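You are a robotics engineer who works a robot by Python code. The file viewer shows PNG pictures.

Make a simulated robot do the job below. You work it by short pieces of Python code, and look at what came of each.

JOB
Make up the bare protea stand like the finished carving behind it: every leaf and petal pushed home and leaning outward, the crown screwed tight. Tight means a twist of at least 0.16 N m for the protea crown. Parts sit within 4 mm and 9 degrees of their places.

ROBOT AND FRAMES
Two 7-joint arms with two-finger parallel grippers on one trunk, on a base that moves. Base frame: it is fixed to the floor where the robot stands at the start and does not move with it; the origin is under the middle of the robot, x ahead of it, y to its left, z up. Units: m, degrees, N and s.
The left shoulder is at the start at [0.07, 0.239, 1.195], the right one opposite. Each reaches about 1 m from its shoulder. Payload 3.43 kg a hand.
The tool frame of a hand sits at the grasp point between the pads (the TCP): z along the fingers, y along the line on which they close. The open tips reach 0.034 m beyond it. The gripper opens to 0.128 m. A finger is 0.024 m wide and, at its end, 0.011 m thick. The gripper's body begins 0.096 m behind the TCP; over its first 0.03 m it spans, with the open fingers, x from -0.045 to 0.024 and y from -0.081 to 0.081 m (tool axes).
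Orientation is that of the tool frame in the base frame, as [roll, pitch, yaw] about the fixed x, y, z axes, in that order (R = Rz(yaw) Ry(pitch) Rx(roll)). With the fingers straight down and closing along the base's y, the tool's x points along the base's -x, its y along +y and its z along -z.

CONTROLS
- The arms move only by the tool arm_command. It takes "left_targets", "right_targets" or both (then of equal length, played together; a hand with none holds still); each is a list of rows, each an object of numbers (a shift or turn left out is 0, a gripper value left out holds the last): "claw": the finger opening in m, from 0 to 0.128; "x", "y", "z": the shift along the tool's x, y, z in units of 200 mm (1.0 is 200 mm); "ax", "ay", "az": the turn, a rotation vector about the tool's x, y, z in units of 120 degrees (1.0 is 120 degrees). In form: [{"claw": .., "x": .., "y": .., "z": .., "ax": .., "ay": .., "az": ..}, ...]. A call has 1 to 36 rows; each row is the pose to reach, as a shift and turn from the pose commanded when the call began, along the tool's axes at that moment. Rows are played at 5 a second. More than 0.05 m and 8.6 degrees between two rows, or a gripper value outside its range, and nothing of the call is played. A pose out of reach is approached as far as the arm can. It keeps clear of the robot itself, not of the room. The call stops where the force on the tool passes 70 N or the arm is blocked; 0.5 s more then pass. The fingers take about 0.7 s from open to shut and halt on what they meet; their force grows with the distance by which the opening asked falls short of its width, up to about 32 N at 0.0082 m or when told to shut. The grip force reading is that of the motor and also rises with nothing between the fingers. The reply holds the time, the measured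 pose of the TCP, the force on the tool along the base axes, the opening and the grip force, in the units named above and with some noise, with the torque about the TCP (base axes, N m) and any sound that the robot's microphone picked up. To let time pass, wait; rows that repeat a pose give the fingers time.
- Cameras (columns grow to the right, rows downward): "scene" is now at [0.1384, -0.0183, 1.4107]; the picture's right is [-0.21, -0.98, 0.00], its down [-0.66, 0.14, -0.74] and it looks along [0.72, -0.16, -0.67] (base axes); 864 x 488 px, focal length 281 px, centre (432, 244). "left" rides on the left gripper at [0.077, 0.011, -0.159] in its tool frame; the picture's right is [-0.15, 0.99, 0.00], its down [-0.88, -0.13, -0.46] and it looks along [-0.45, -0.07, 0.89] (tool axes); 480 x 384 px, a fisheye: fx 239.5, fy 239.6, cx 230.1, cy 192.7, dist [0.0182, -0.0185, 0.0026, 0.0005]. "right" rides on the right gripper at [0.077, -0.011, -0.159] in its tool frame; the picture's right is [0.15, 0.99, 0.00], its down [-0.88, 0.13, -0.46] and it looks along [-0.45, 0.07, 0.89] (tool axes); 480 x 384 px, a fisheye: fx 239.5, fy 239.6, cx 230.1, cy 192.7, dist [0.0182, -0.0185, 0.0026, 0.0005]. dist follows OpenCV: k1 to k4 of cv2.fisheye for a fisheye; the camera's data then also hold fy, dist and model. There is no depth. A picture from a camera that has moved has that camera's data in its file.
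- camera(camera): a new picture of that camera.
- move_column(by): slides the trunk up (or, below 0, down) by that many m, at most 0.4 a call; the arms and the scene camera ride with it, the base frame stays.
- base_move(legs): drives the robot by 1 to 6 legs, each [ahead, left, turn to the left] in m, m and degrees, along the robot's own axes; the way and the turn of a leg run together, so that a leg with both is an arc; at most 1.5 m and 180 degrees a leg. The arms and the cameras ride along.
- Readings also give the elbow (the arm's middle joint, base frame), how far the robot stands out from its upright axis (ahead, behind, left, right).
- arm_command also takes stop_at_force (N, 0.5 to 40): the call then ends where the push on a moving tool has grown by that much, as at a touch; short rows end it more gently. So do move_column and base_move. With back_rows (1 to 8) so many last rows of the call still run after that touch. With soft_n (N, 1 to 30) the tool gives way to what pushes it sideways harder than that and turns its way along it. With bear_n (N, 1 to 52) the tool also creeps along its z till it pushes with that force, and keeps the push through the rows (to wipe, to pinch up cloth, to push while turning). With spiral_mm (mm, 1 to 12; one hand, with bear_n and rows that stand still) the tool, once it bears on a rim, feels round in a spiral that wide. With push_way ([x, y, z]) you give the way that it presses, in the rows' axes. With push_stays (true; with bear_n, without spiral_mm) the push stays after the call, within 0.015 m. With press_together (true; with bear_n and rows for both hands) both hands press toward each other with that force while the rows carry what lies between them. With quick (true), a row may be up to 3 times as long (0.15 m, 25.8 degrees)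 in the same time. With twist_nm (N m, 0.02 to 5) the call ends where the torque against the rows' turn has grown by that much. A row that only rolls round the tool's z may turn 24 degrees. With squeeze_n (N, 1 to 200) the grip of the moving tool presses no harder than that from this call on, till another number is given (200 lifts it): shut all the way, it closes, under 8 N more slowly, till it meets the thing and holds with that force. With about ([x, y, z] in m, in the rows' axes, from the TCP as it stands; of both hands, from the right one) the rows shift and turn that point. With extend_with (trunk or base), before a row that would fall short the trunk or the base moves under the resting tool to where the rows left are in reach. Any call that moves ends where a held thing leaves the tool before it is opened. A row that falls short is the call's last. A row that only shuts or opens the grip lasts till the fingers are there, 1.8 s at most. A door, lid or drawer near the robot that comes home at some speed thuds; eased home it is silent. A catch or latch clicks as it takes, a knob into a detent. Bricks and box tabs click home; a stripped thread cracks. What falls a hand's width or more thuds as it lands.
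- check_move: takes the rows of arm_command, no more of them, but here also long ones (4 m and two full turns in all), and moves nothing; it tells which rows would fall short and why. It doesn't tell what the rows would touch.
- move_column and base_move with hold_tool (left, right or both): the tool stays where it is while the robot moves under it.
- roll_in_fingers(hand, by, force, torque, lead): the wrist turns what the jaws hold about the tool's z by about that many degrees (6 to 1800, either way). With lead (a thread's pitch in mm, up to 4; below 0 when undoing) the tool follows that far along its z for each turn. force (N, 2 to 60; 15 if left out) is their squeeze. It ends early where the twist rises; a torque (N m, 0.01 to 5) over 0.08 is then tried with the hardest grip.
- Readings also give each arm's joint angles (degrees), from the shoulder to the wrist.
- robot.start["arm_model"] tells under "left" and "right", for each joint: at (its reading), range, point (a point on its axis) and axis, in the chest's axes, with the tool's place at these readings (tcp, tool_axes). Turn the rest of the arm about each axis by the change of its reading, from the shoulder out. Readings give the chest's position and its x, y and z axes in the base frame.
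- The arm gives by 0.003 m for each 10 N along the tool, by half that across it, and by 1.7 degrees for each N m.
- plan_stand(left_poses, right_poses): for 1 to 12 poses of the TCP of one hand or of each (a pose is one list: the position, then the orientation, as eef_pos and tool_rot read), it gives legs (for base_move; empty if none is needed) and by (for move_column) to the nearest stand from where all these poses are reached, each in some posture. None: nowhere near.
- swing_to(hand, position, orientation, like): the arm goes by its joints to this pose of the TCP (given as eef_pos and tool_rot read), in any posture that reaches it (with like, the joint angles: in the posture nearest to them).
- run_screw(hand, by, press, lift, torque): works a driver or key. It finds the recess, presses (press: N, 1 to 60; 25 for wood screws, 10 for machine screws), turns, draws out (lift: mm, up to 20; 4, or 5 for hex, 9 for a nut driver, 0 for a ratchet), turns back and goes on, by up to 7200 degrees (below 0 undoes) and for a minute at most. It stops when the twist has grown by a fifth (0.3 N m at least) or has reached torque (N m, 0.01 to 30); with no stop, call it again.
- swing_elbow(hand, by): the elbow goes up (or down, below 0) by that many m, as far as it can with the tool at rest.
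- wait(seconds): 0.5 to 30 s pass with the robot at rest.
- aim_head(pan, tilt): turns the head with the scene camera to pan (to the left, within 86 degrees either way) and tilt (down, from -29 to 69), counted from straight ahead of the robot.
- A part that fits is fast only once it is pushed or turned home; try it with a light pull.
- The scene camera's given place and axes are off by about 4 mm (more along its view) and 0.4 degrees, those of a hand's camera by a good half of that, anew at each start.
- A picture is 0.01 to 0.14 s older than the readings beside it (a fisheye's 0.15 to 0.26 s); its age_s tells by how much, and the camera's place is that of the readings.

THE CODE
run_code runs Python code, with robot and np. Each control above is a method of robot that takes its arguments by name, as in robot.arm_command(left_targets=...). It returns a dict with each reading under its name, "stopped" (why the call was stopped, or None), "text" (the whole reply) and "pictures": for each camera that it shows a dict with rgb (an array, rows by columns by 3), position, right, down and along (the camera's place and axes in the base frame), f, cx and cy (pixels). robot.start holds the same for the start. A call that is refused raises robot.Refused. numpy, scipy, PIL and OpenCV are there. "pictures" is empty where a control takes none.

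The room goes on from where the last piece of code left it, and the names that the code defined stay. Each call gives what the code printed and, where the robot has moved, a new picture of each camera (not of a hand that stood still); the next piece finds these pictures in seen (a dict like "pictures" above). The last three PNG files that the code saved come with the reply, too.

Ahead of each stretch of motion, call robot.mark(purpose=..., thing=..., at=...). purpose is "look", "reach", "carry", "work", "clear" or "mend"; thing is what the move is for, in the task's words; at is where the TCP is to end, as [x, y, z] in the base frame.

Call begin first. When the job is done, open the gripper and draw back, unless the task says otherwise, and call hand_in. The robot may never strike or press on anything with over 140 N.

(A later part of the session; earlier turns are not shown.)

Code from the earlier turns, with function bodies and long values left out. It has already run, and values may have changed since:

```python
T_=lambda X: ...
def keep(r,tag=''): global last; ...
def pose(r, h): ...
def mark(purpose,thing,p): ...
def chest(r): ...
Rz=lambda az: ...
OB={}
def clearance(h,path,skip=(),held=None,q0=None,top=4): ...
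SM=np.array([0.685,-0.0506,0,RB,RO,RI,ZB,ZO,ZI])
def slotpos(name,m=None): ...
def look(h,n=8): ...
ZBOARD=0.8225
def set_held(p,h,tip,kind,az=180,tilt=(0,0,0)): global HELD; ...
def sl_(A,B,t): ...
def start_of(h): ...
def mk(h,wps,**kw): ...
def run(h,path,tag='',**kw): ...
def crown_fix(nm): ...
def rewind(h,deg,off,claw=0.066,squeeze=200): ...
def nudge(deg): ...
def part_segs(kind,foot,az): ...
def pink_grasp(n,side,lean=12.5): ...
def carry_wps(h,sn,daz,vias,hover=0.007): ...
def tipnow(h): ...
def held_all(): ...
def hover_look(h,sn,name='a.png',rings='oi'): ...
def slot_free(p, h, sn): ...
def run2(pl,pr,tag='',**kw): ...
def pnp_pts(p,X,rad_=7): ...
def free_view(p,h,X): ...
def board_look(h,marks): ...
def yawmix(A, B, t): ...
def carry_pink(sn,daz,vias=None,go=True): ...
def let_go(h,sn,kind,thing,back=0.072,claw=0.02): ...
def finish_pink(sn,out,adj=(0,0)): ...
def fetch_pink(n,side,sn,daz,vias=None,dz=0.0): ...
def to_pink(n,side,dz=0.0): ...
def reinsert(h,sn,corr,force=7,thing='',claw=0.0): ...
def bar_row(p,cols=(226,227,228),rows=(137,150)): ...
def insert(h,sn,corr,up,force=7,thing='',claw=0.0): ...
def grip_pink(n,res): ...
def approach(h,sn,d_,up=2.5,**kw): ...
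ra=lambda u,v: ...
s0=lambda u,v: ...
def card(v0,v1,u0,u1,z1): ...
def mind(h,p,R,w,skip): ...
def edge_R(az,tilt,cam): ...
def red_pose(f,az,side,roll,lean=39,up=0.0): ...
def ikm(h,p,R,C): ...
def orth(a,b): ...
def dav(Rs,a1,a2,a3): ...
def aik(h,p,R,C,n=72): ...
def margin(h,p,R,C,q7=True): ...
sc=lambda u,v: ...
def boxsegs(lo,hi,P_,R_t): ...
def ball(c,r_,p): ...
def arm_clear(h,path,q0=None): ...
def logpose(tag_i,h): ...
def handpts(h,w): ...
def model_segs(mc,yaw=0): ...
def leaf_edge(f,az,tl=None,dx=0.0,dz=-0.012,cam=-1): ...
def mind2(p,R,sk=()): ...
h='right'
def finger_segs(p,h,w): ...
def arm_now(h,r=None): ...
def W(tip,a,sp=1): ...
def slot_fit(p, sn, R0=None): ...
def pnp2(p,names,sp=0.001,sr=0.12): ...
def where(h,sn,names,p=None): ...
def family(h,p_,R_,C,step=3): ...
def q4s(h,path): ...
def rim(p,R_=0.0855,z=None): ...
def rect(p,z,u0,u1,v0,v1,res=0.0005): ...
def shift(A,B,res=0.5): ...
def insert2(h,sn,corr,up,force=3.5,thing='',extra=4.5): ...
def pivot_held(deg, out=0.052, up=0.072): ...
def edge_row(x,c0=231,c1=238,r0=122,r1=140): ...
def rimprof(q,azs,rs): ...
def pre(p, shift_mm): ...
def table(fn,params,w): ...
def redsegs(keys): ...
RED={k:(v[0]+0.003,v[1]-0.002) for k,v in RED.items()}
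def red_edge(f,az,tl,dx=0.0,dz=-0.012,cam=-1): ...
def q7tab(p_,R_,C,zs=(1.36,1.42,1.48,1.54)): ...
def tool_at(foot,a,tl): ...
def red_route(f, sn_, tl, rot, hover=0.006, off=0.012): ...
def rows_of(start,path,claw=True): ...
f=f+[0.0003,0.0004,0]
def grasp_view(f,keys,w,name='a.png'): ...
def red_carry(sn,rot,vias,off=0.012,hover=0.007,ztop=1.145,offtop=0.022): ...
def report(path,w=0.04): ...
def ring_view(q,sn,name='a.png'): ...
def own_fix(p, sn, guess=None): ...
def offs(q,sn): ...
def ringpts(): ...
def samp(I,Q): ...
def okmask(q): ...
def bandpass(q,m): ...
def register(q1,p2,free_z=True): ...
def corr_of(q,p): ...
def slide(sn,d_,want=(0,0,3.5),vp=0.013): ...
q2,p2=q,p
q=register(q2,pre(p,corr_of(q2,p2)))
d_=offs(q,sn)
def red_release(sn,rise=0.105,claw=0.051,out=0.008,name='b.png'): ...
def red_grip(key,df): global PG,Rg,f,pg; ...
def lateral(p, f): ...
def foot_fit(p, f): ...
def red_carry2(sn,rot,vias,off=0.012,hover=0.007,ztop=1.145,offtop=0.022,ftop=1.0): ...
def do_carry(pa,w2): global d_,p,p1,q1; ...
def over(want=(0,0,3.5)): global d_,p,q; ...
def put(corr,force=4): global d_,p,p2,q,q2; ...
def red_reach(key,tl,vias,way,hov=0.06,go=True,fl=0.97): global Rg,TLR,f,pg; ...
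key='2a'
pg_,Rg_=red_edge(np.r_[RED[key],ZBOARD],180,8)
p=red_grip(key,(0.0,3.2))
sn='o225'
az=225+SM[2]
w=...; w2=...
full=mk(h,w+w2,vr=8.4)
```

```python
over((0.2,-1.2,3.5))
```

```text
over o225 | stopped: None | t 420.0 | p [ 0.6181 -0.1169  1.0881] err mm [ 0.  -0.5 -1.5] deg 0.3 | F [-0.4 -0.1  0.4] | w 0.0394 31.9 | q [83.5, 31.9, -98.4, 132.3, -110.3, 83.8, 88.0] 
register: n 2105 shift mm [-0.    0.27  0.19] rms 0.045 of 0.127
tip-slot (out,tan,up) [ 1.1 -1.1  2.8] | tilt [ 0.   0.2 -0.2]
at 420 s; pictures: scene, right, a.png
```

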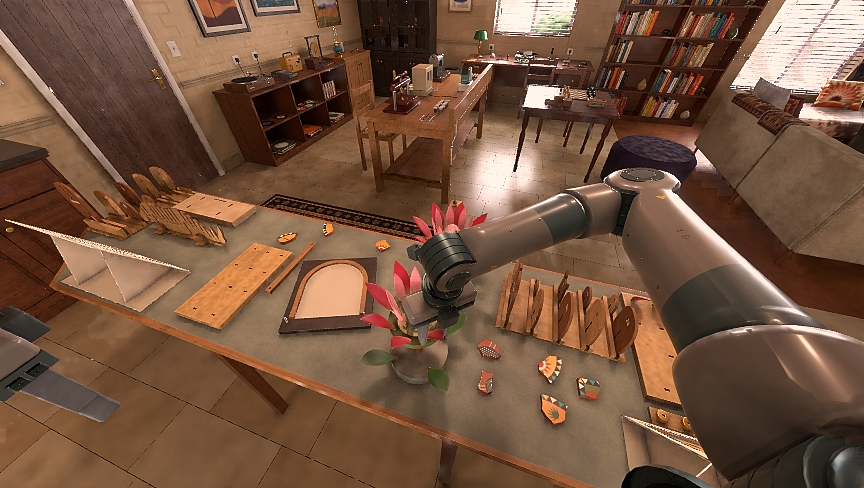

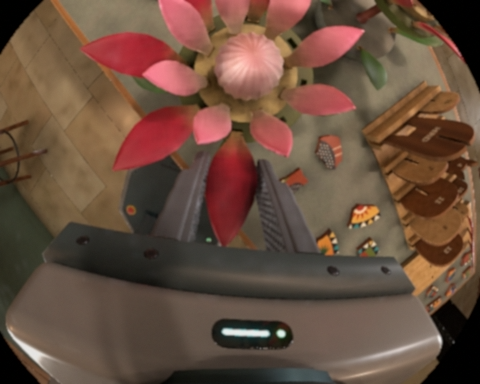

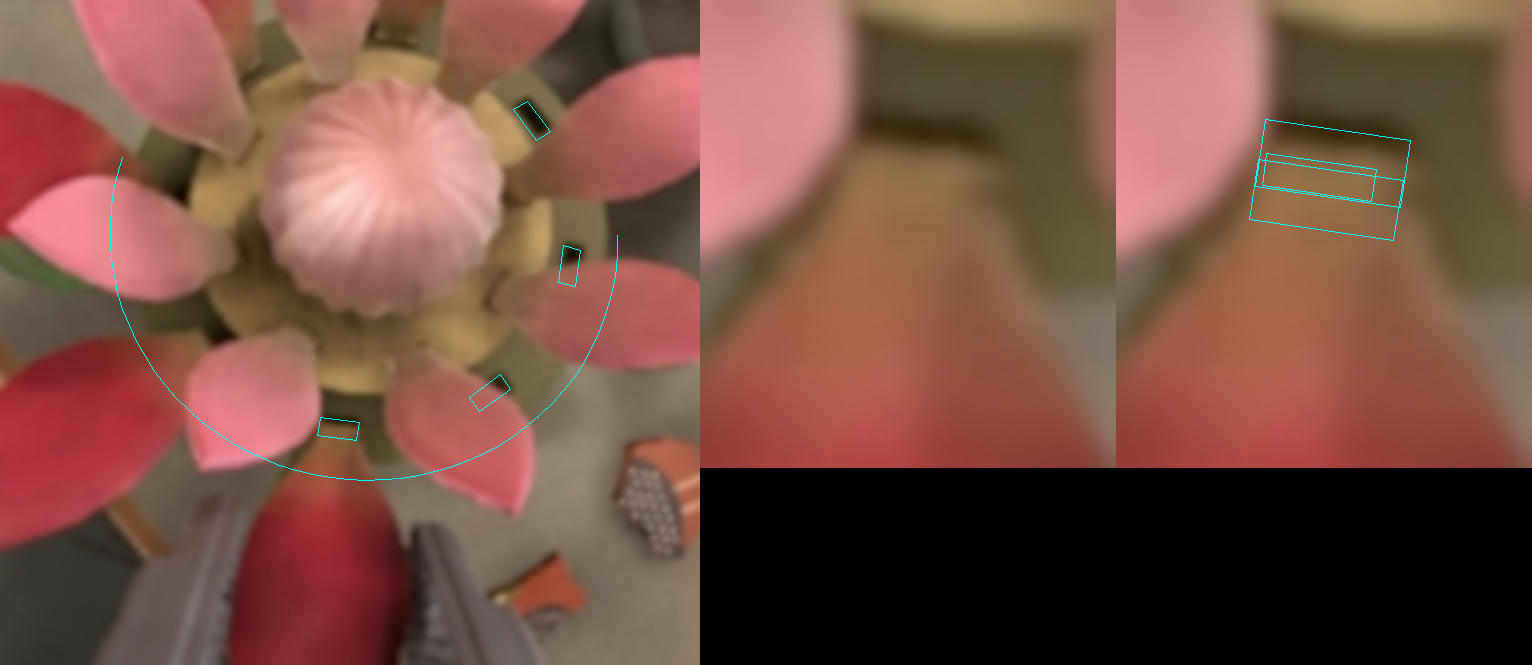

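```python
print(put((-0.7,0.5)))
```

```text
insert o225 stopped in row 7 (right hand): of 12 | t 421.8 | tip-slot (out,tan,up) [-2.2 -0.1 -2.7] | went down 4.9 of 19.8 | F [-0.1 -0.2 -0.4] | w 0.0394
register: n 2433 shift mm [ 0.64  0.18 -0.75] rms 0.030 of 0.147
tip-slot (out,tan,up) [-0.7 -0.8 -2.9] | tilt [-0.1  0.3 -0.2]
False
at 422 s; pictures: scene, right, a.png
```

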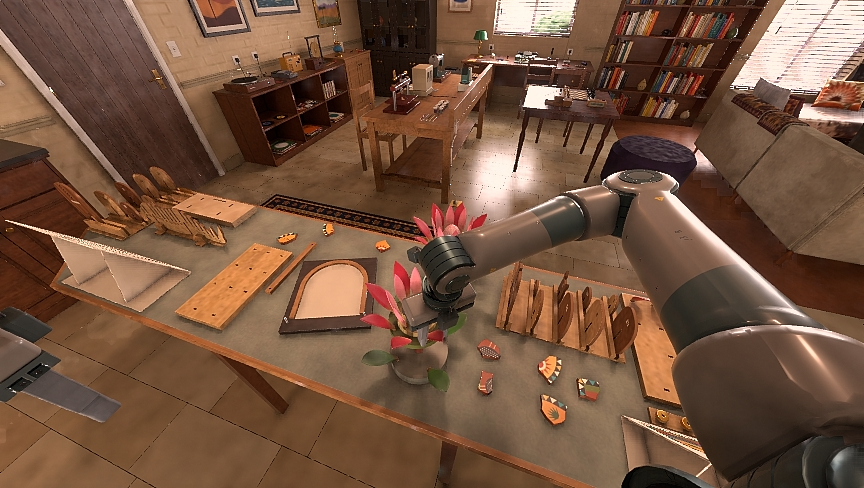

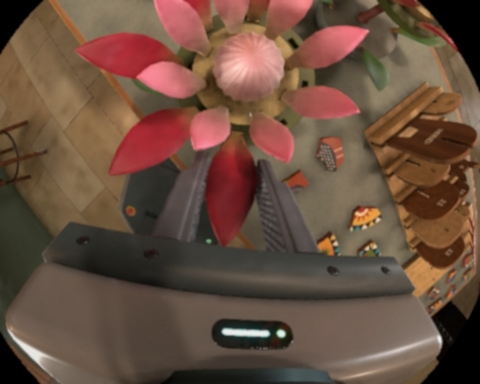

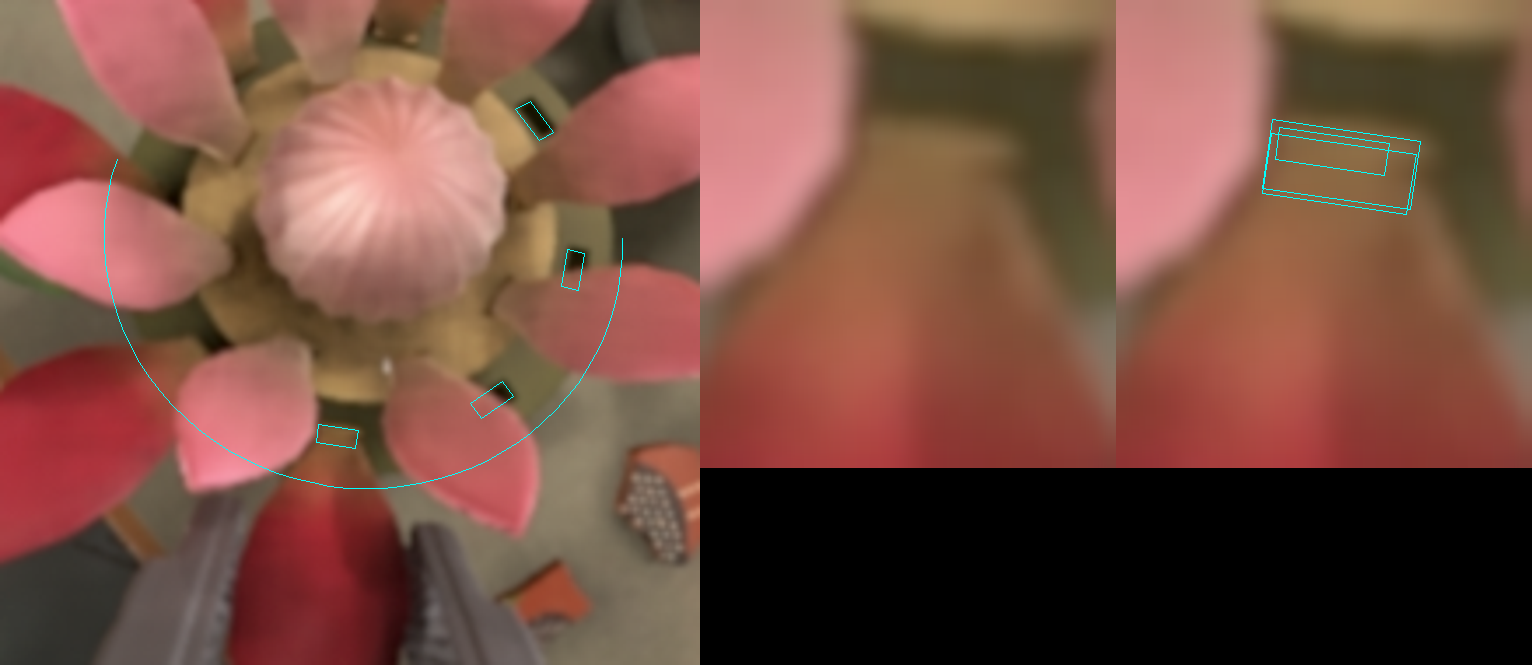

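```python
def reput(corr,force=4):
    global p,q,d_,q2,p2
    q2,p2=q,p; a=float(sn[1:])+SM[2]; cur=start_of(h); c_=Rz(a)@np.array([corr[0],corr[1],0])*1e-3; p0=cur[0]+c_
    left=18.5+d_[2]
    path=[(cur[0]+c_*0.5+[0,0,0.002],cur[1],0.0),(p0+[0,0,0.002],cur[1],0.0)]+[(p0-[0,0,dz*1e-3],cur[1],0.0) for dz in list(np.arange(0,left-3,2.5))+list(np.arange(left-2,left+4.1,1.5))]
    mark('mend','red petal into its slot',p0-[0,0,left*1e-3])
    r=robot.arm_command(**{h+'_targets':rows_of(cur,path)},stop_at_force=force); keep(r,'reinsert '+sn)
    print((r['stopped'] or 'no stop')[:30],'of',len(path),'went down %.1f of %.1f'%((cur[0]-pose(r,h)[0])[2]*1000,left),np.round(Rz(a).T@T_(r[h+'_force']),1))
    nm,p=look(h); q=register(q2,pre(p,corr_of(q2,p2))); d_=offs(q,sn); ring_view(q,sn); return d_[2]<-15.5
print(reput((1.4,-0.1)))
```

```text
stopped in row 10 (right hand) of 13 went down 11.2 of 15.6 [ 1.2 -1.5 -0.9]
register: n 2502 shift mm [-0.38 -0.01  0.23] rms 0.031 of 0.143
tip-slot (out,tan,up) [  2.   -0.3 -14.8] | tilt [-0.2 -0.3  0. ]
False
at 424 s; pictures: scene, right, a.png
```

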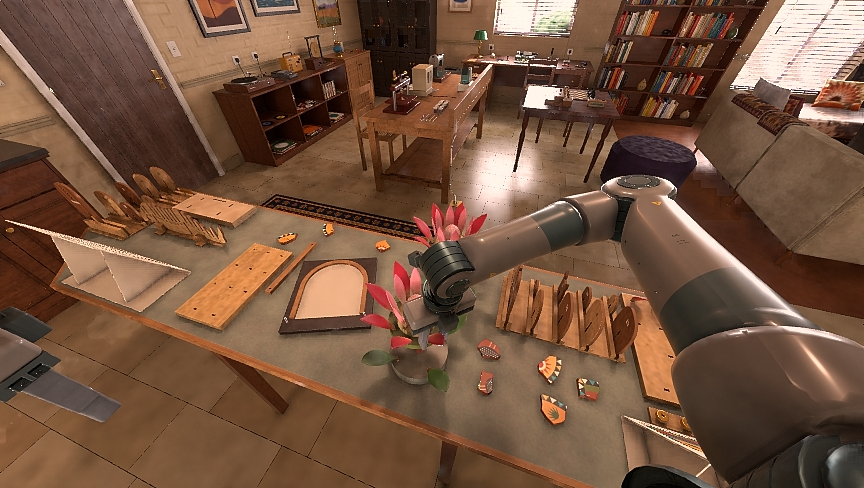

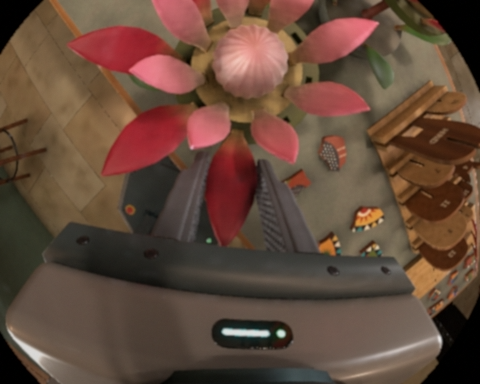

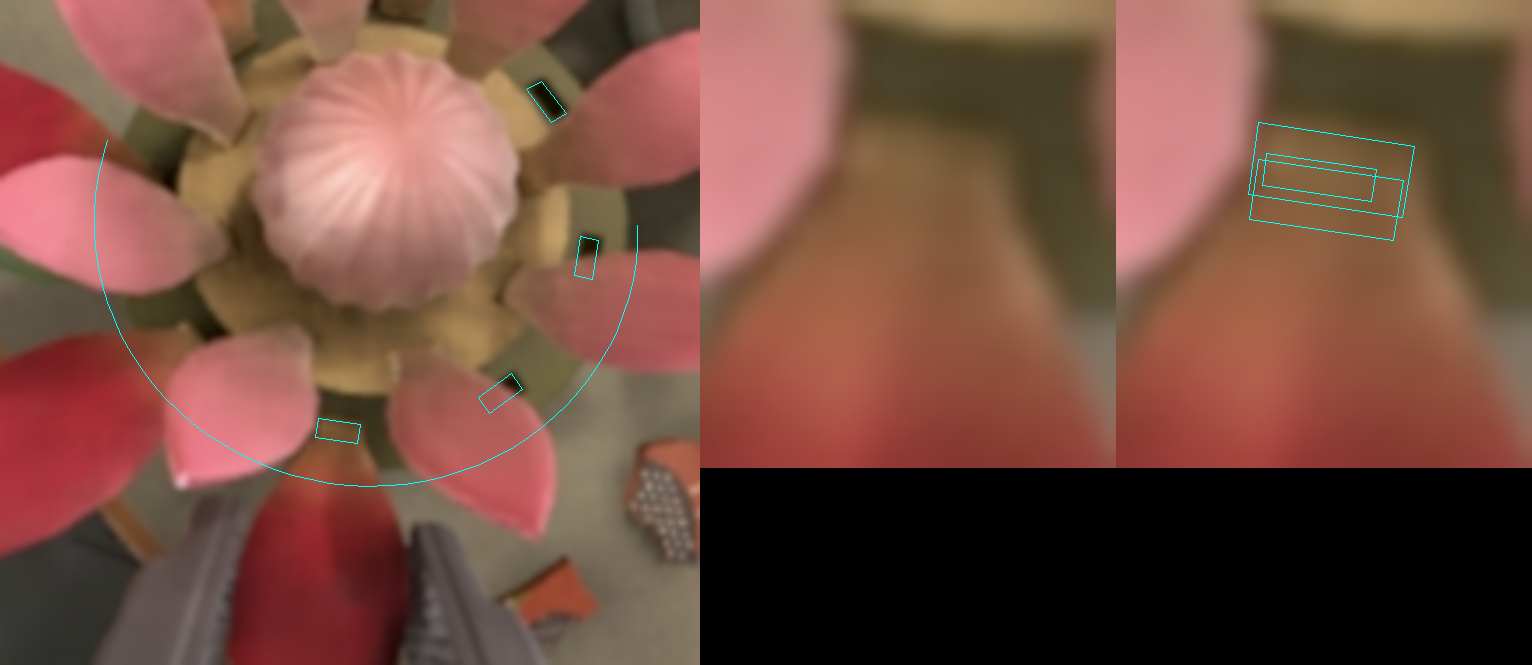

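```python
q2,p2=q,p; cur=start_of(h); F=Rz(az); c_=F@np.array([-2.0,0.2,0])*1e-3
path=[(cur[0]+c_*0.6,cur[1],0.0),(cur[0]+c_-[0,0,0.0005],cur[1],0.0)]+[(cur[0]+c_-[0,0,dz*1e-3],cur[1],0.0) for dz in np.arange(2,8.1,1.5)]
mark('work','red petal into its slot',cur[0]+c_-[0,0,0.004])
r=robot.arm_command(right_targets=rows_of(cur,path),stop_at_force=6); keep(r,'home '+sn)
print((r['stopped'] or 'no stop')[:30],'of',len(path),'went down %.1f'%((cur[0]-pose(r,h)[0])[2]*1000),np.round(F.T@T_(r[h+'_force']),1))
nm,p=look(h); q=register(q2,pre(p,corr_of(q2,p2))); d_=offs(q,sn); ring_view(q,sn)
```

```text
stopped in row 7 (right hand): of 7 went down 3.0 [ 1.3 -1.2  0.6]
register: n 2490 shift mm [ 0.7  -0.94 -0.48] rms 0.027 of 0.150
tip-slot (out,tan,up) [ -0.6  -0.5 -18.4] | tilt [-0.3 -0.2  0.1]
at 426 s; pictures: scene, right, a.png
```

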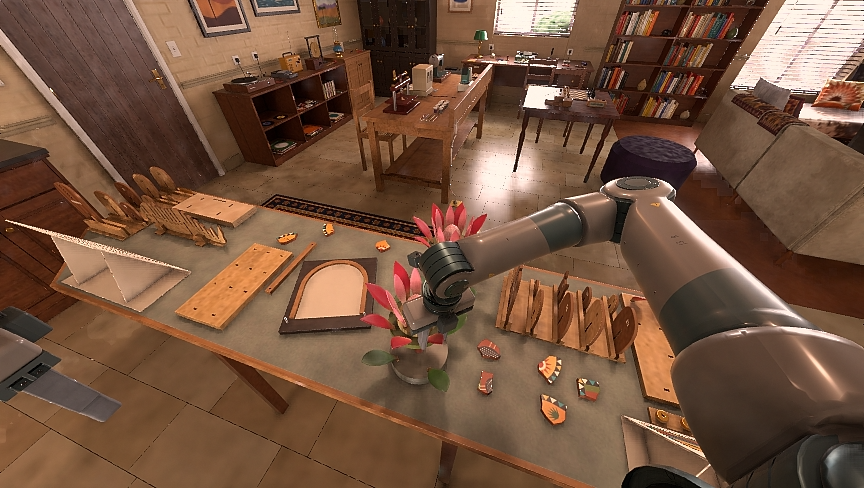

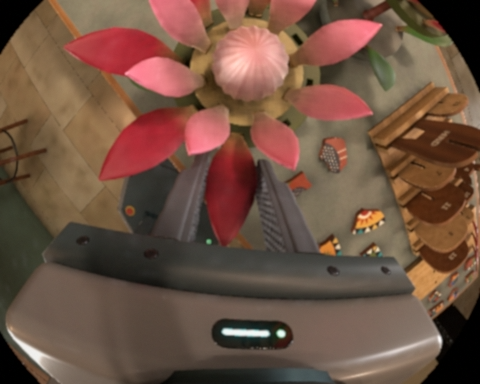

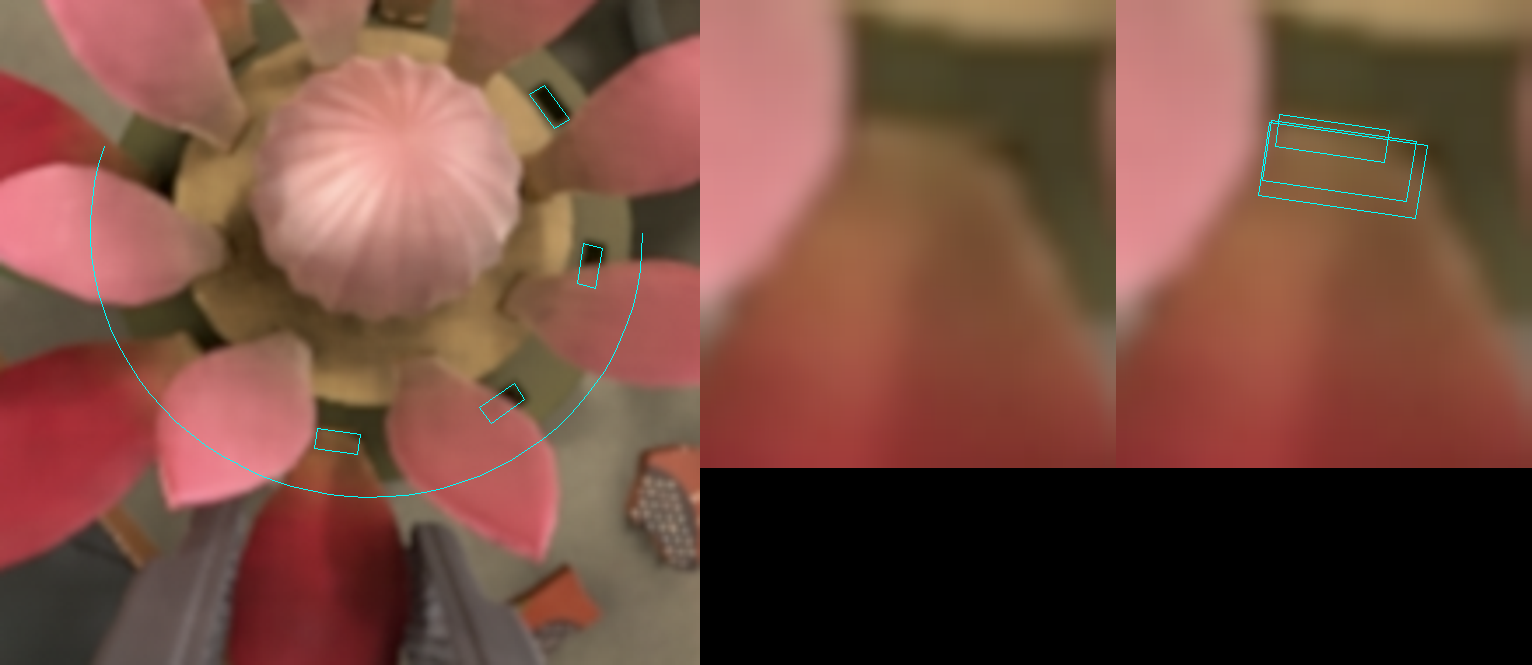

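```python
red_release(sn,rise=0.095,out=0.003)
key='3a'; C=chest(last); print(C[0])
for tl in (13,15,17):
    pg_,Rg_=red_edge(np.r_[RED[key],ZBOARD]+[0,0.003,0],180,tl); print(tl,margin(h,pg_,Rg_,C)[0],clearance(h,[(pg_,Rg_,0.049)],skip=('r3a',),top=3))
RED['3a']=(RED['3a'][0],RED['3a'][1]+0.002)
p=red_reach(key,15,[([0.70,-0.21,1.19],0.2),([0.82,-0.39,1.18],0.46),([0.95,-0.59,1.12],0.76)],0)
```

```text
every row is in reach | o225-finger 5@3 | o180-finger 10@3 | i202.5-finger 16@6
release o225 | stopped: None | t 428.6 | p [ 0.6161 -0.1192  1.1612] err mm [-0.9 -1.1 -2.8] deg 0.2 | F [0.6 0.8 0.2] | w 0.0503 0.0 | q [90.0, 32.5, -92.6, 134.1, -99.7, 86.6, 87.7] 
register: n 1378 shift mm [-0.12  0.99  0.  ] rms 0.075 of 0.146
[ 0.1862 -0.2598  1.4099]
13 29 r3b-finger 8@1 | rack-body 17@1 | rack-finger 31@1
15 34 r3b-finger 8@1 | rack-body 17@1 | rack-finger 31@1
17 38 r3b-finger 8@1 | rack-body 16@1 | rack-finger 31@1
22 every row is in reach
r3a-finger 22@20 | r3b-finger 27@20 | rack-finger 29@16 | rack-body 38@20 | i247.5-finger 45@1 | i292.5-finger 59@1 | table-finger 105@20
('forearm - 9000@9 ikerr 0.000 elbow [ 0.69 -0.7   1.32]', array([ 57.9008,  69.7102, -84.237 ,  47.7157, -82.856 ,  49.8308,   6.4211]))
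[133, 134, 134, 134, 133, 132, 130, 128, 125, 121, 117, 112, 107, 101, 94, 87, 79, 70, 61, 54, 49, 47]
to 3a | stopped: None | t 434.3 | p [ 1.062  -0.6997  0.9526] err mm [ 2.1 -0.7  0.5] deg 0.4 | F [ 0.6 -0.6  0.1] | w 0.0496 0.0 | q [65.5, 70.2, -98.0, 48.9, -76.5, 46.2, 6.3] 
([(159, 'rack'), (218, 'r3a')], array([ 0.7 , -0.7 ,  1.34]))
R134 [230.678  142.6746] (214, 126, 246, 158)
foot [-2.8  0.8]
at 434 s; pictures: scene, right, b.png, a.png
```

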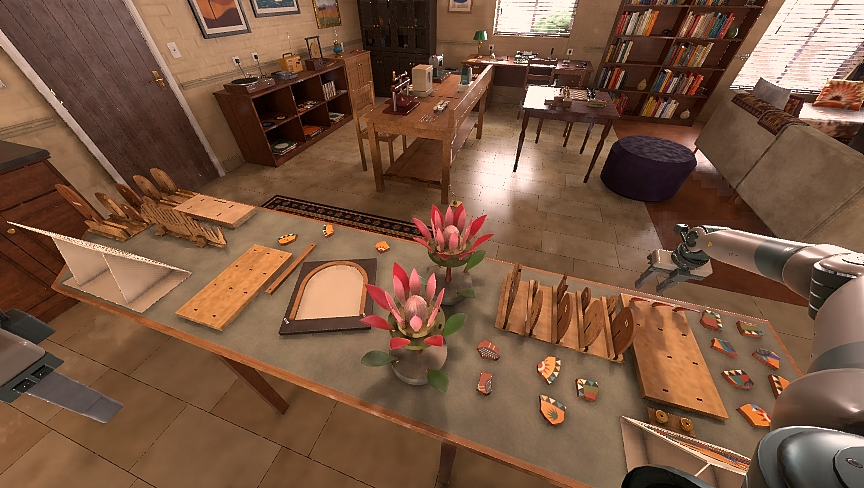

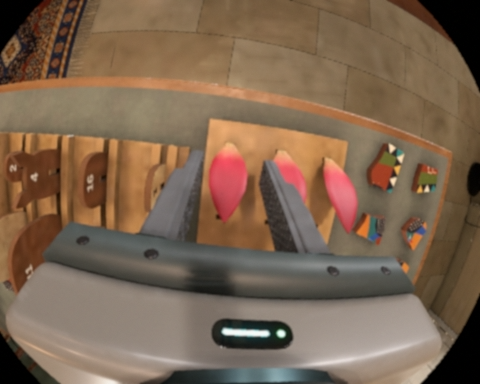

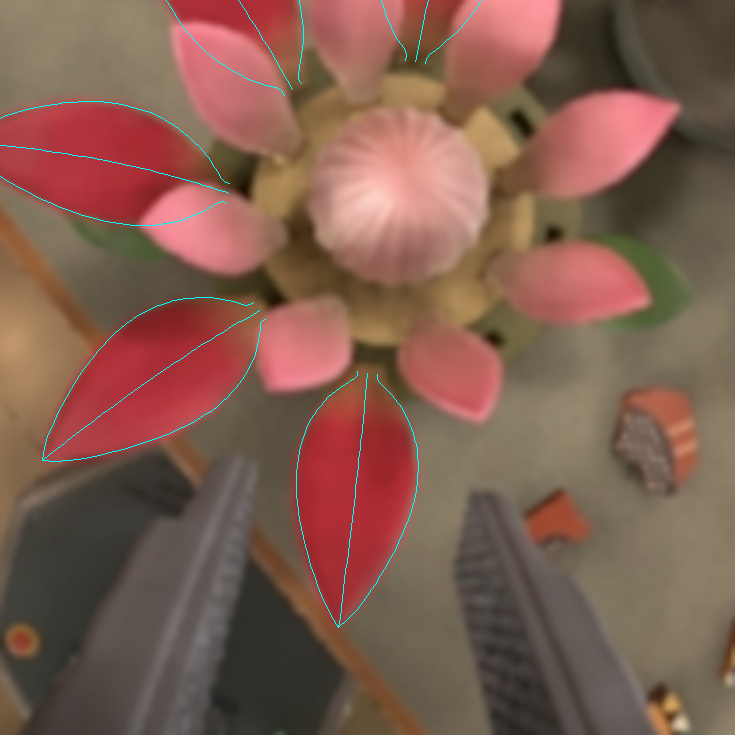

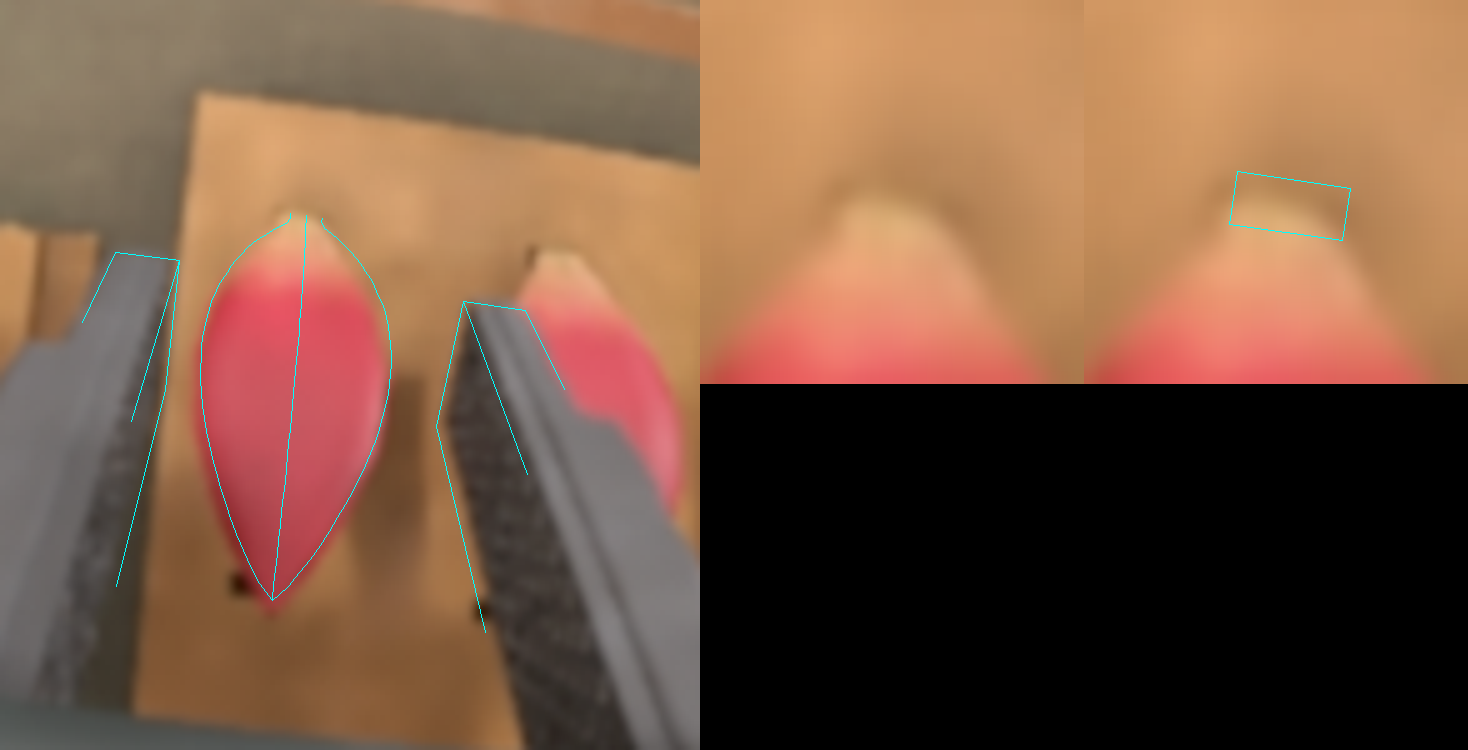

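```python
p=red_grip(key,(-2.0,0.3))
```

```text
down on 3a | stopped: None | t 435.8 | p [ 1.0564 -0.6961  0.8917] err mm [-1.5  2.6 -0.4] deg 0.4 | F [ 0.3 -0.1  0.1] | w 0.0496 0.1 | q [57.3, 64.6, -95.7, 40.3, -70.3, 41.8, 0.4] 
lateral offset mm -2.3
R136 [236.7208 140.3636] (220, 124, 252, 156)
at 436 s; pictures: scene, right, a.png
```

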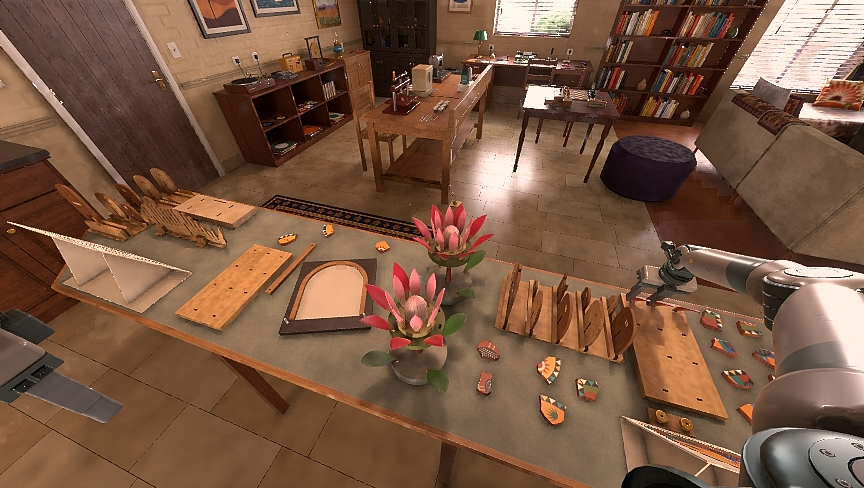

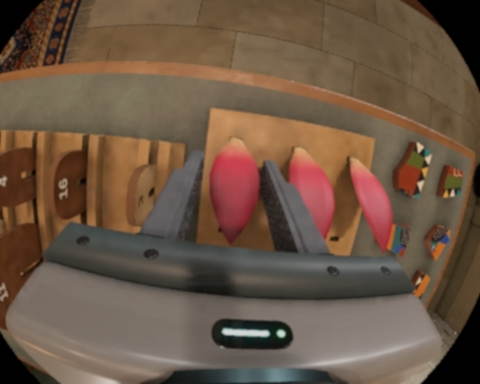

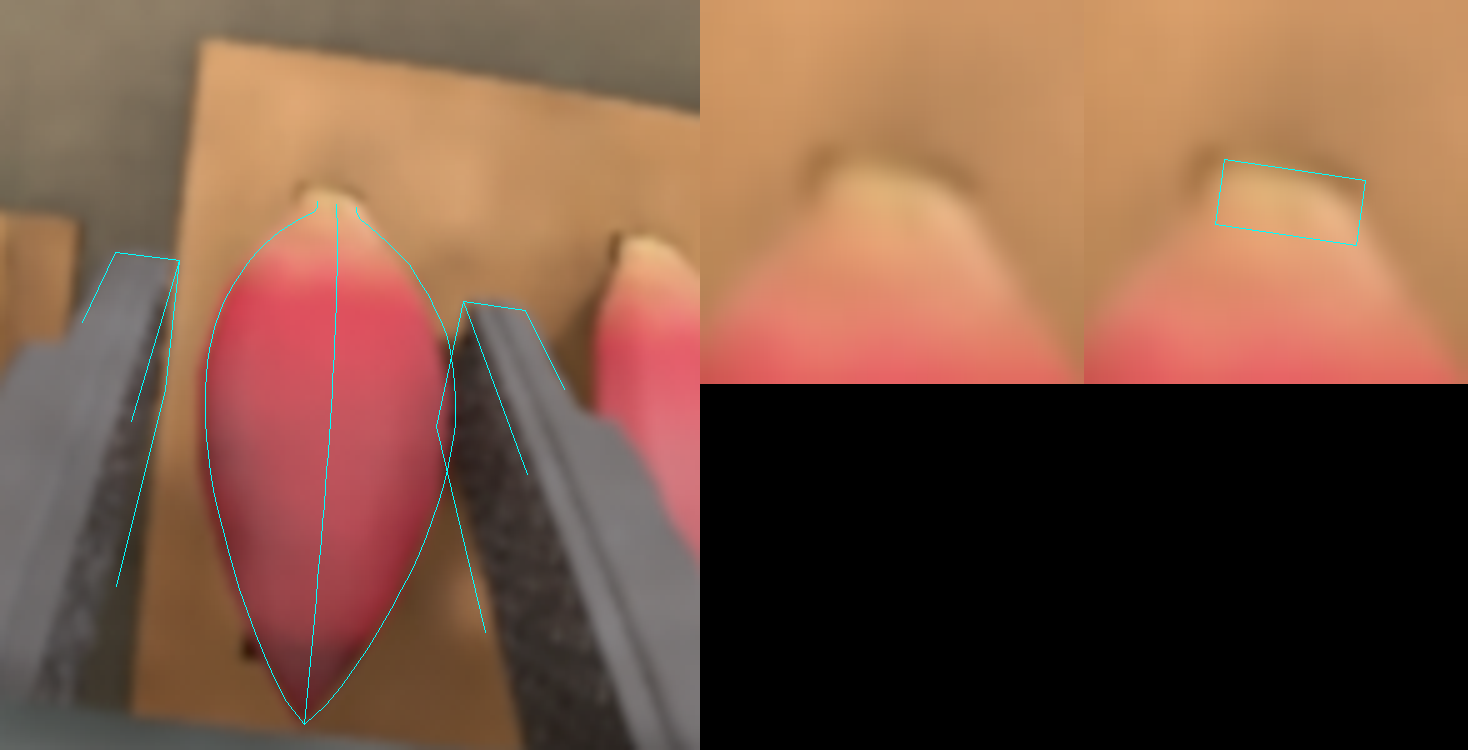

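```python
cur=start_of(h); c_=np.array([0,-0.0016,0])
r=run(h,[(cur[0]+c_,cur[1],0.047),(cur[0]+c_,cur[1],0.0)],'close on '+key); p=PG=grasp_view(f,[key],r['right_grip_width']); print('foot',foot_fit(PG,f))
```

```text
close on 3a | stopped: None | t 436.9 | p [ 1.0577 -0.6984  0.891 ] err mm [ 1.3 -0.7 -0.7] deg 0.3 | F [ 0.5 -0.3  0.3] | w 0.0396 32.1 | q [57.1, 64.3, -95.2, 39.2, -69.6, 42.4, -0.6] 
R137 [233.9298 140.2445] (217, 124, 249, 156)
foot [0.2 0.1]
at 437 s; pictures: scene, right, a.png
```

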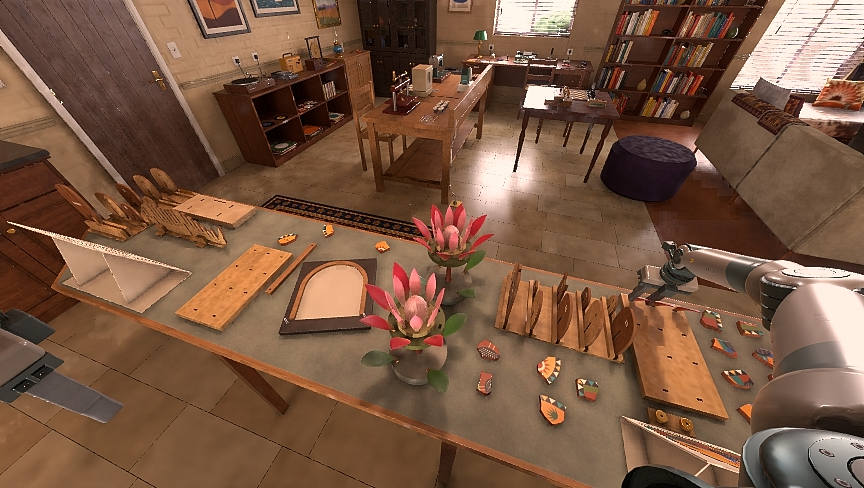

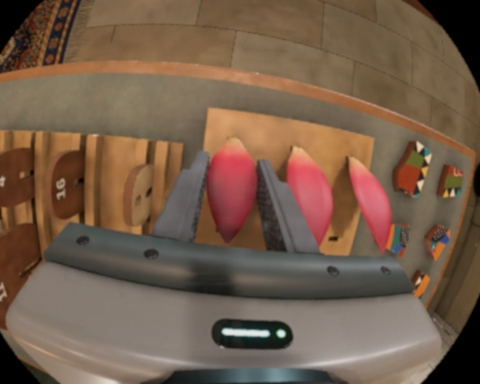

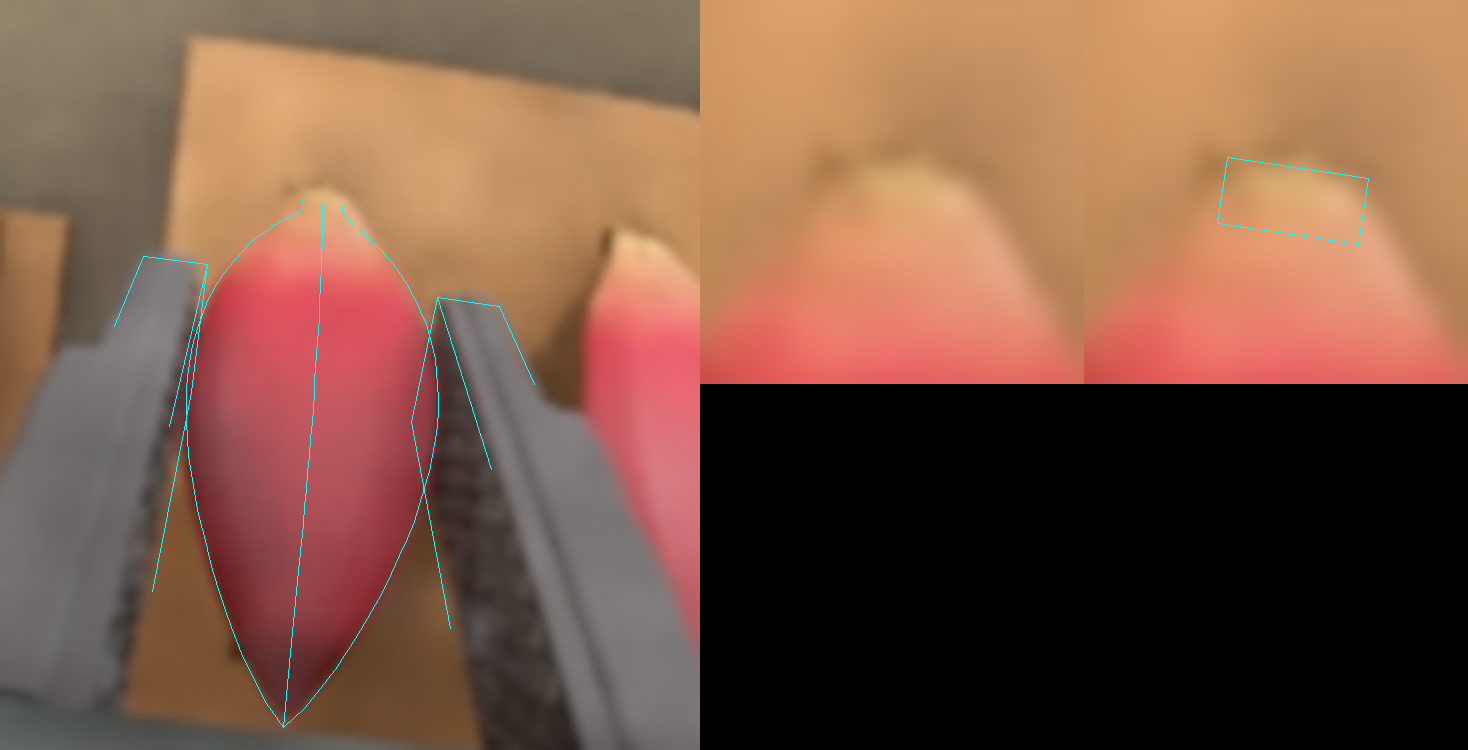

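```python
set_held(p,h,f+[0.0007,0.0003,-0.017],'red'); OB.pop('r'+key,None)
sn='o270'; az=270+SM[2]; slot=slotpos(sn)
w,w2=red_carry2(sn,90,[([-0.005,0.0,0.16],0.0),([0.98,-0.58,1.075],0.25),([0.84,-0.39,1.115],0.6),([0.735,-0.23,1.125],0.9)],ztop=1.11,off=0.014)
full=mk(h,w+w2,vr=8.4); print(len(full))
if report(full) and len(full)<=36: do_carry(full,None)
```

```text
in hand [ 0.0111 -0.0001  0.0918]
26
26 every row is in reach
stand-held 9@24 | i292.5-held 23@21 | i247.5-held 23@21 | o225-finger 24@24 | r3b-finger 29@1 | i247.5-finger 31@21 | i292.5-finger 31@21
('forearm - 9000@9 ikerr 0.000 elbow [ 0.77 -0.55  1.34]', array([  75.335 ,   48.978 ,  -88.638 ,  129.2533, -108.7572,   74.7918,   21.6198]))
[38, 43, 48, 54, 60, 68, 77, 85, 92, 99, 105, 111, 116, 121, 125, 128, 130, 132, 132, 132, 132, 131, 131, 130, 129, 129]
carry 3a | stopped: None | t 443.5 | p [ 0.6836 -0.1652  1.0954] err mm [ 0.5 -2.4  2.1] deg 0.2 | F [-0.2  0.2 -0.3] | w 0.0396 31.6 | q [82.0, 49.5, -96.0, 130.5, -107.8, 70.4, 23.9] 
([(184, 'i247.5'), (185, 'i292.5')], array([ 0.77, -0.55,  1.37]))
R138 reading off by [-1.1 -0.   0. ]
tip-slot (out,tan,up) [15.8 -0.8  9.3] | tilt [-0.1  0.1 -0.2]
at 444 s; pictures: scene, right, a.png
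```

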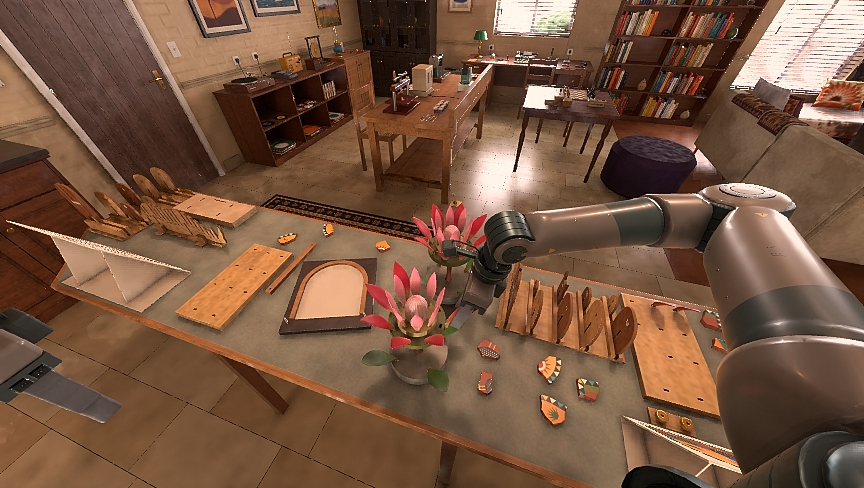

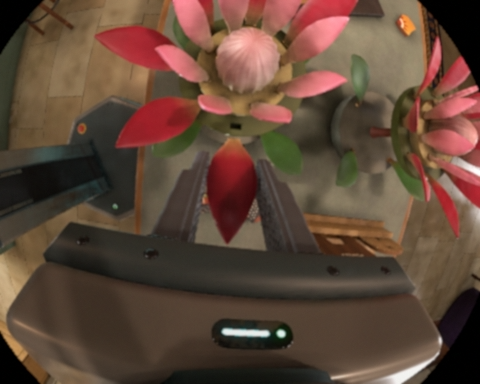

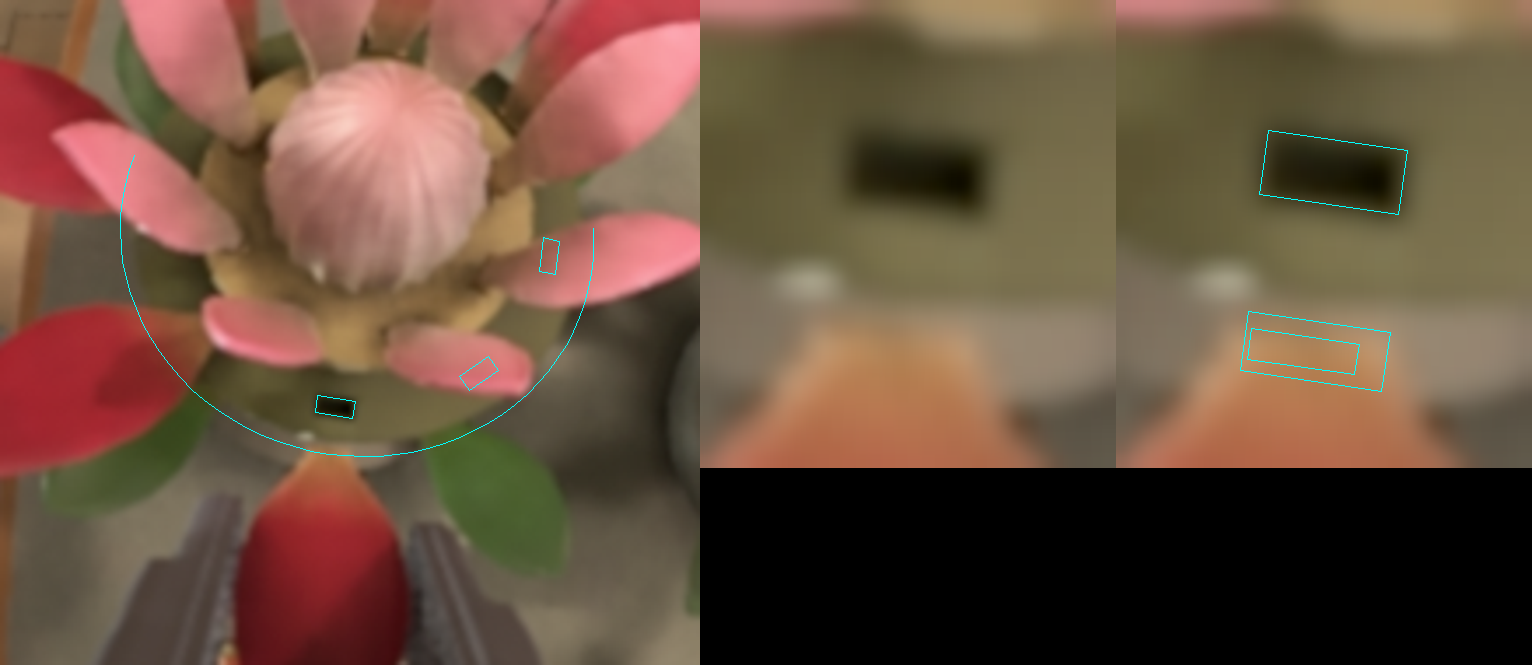

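```python
over((0.3,0.3,3.5))
```

```text
over o270 | stopped: None | t 444.6 | p [ 0.6837 -0.1472  1.0886] err mm [-1.2  2.5 -1. ] deg 0.2 | F [ 0.3  0.2 -0.7] | w 0.0396 31.8 | q [82.0, 46.9, -96.9, 128.5, -108.3, 69.9, 24.7] 
register: n 1699 shift mm [ 0.42 -1.11  0.23] rms 0.059 of 0.086
tip-slot (out,tan,up) [-0.8 -0.1  2.9] | tilt [-0.1  0.1 -0.2]
at 445 s; pictures: scene, right, a.png
```

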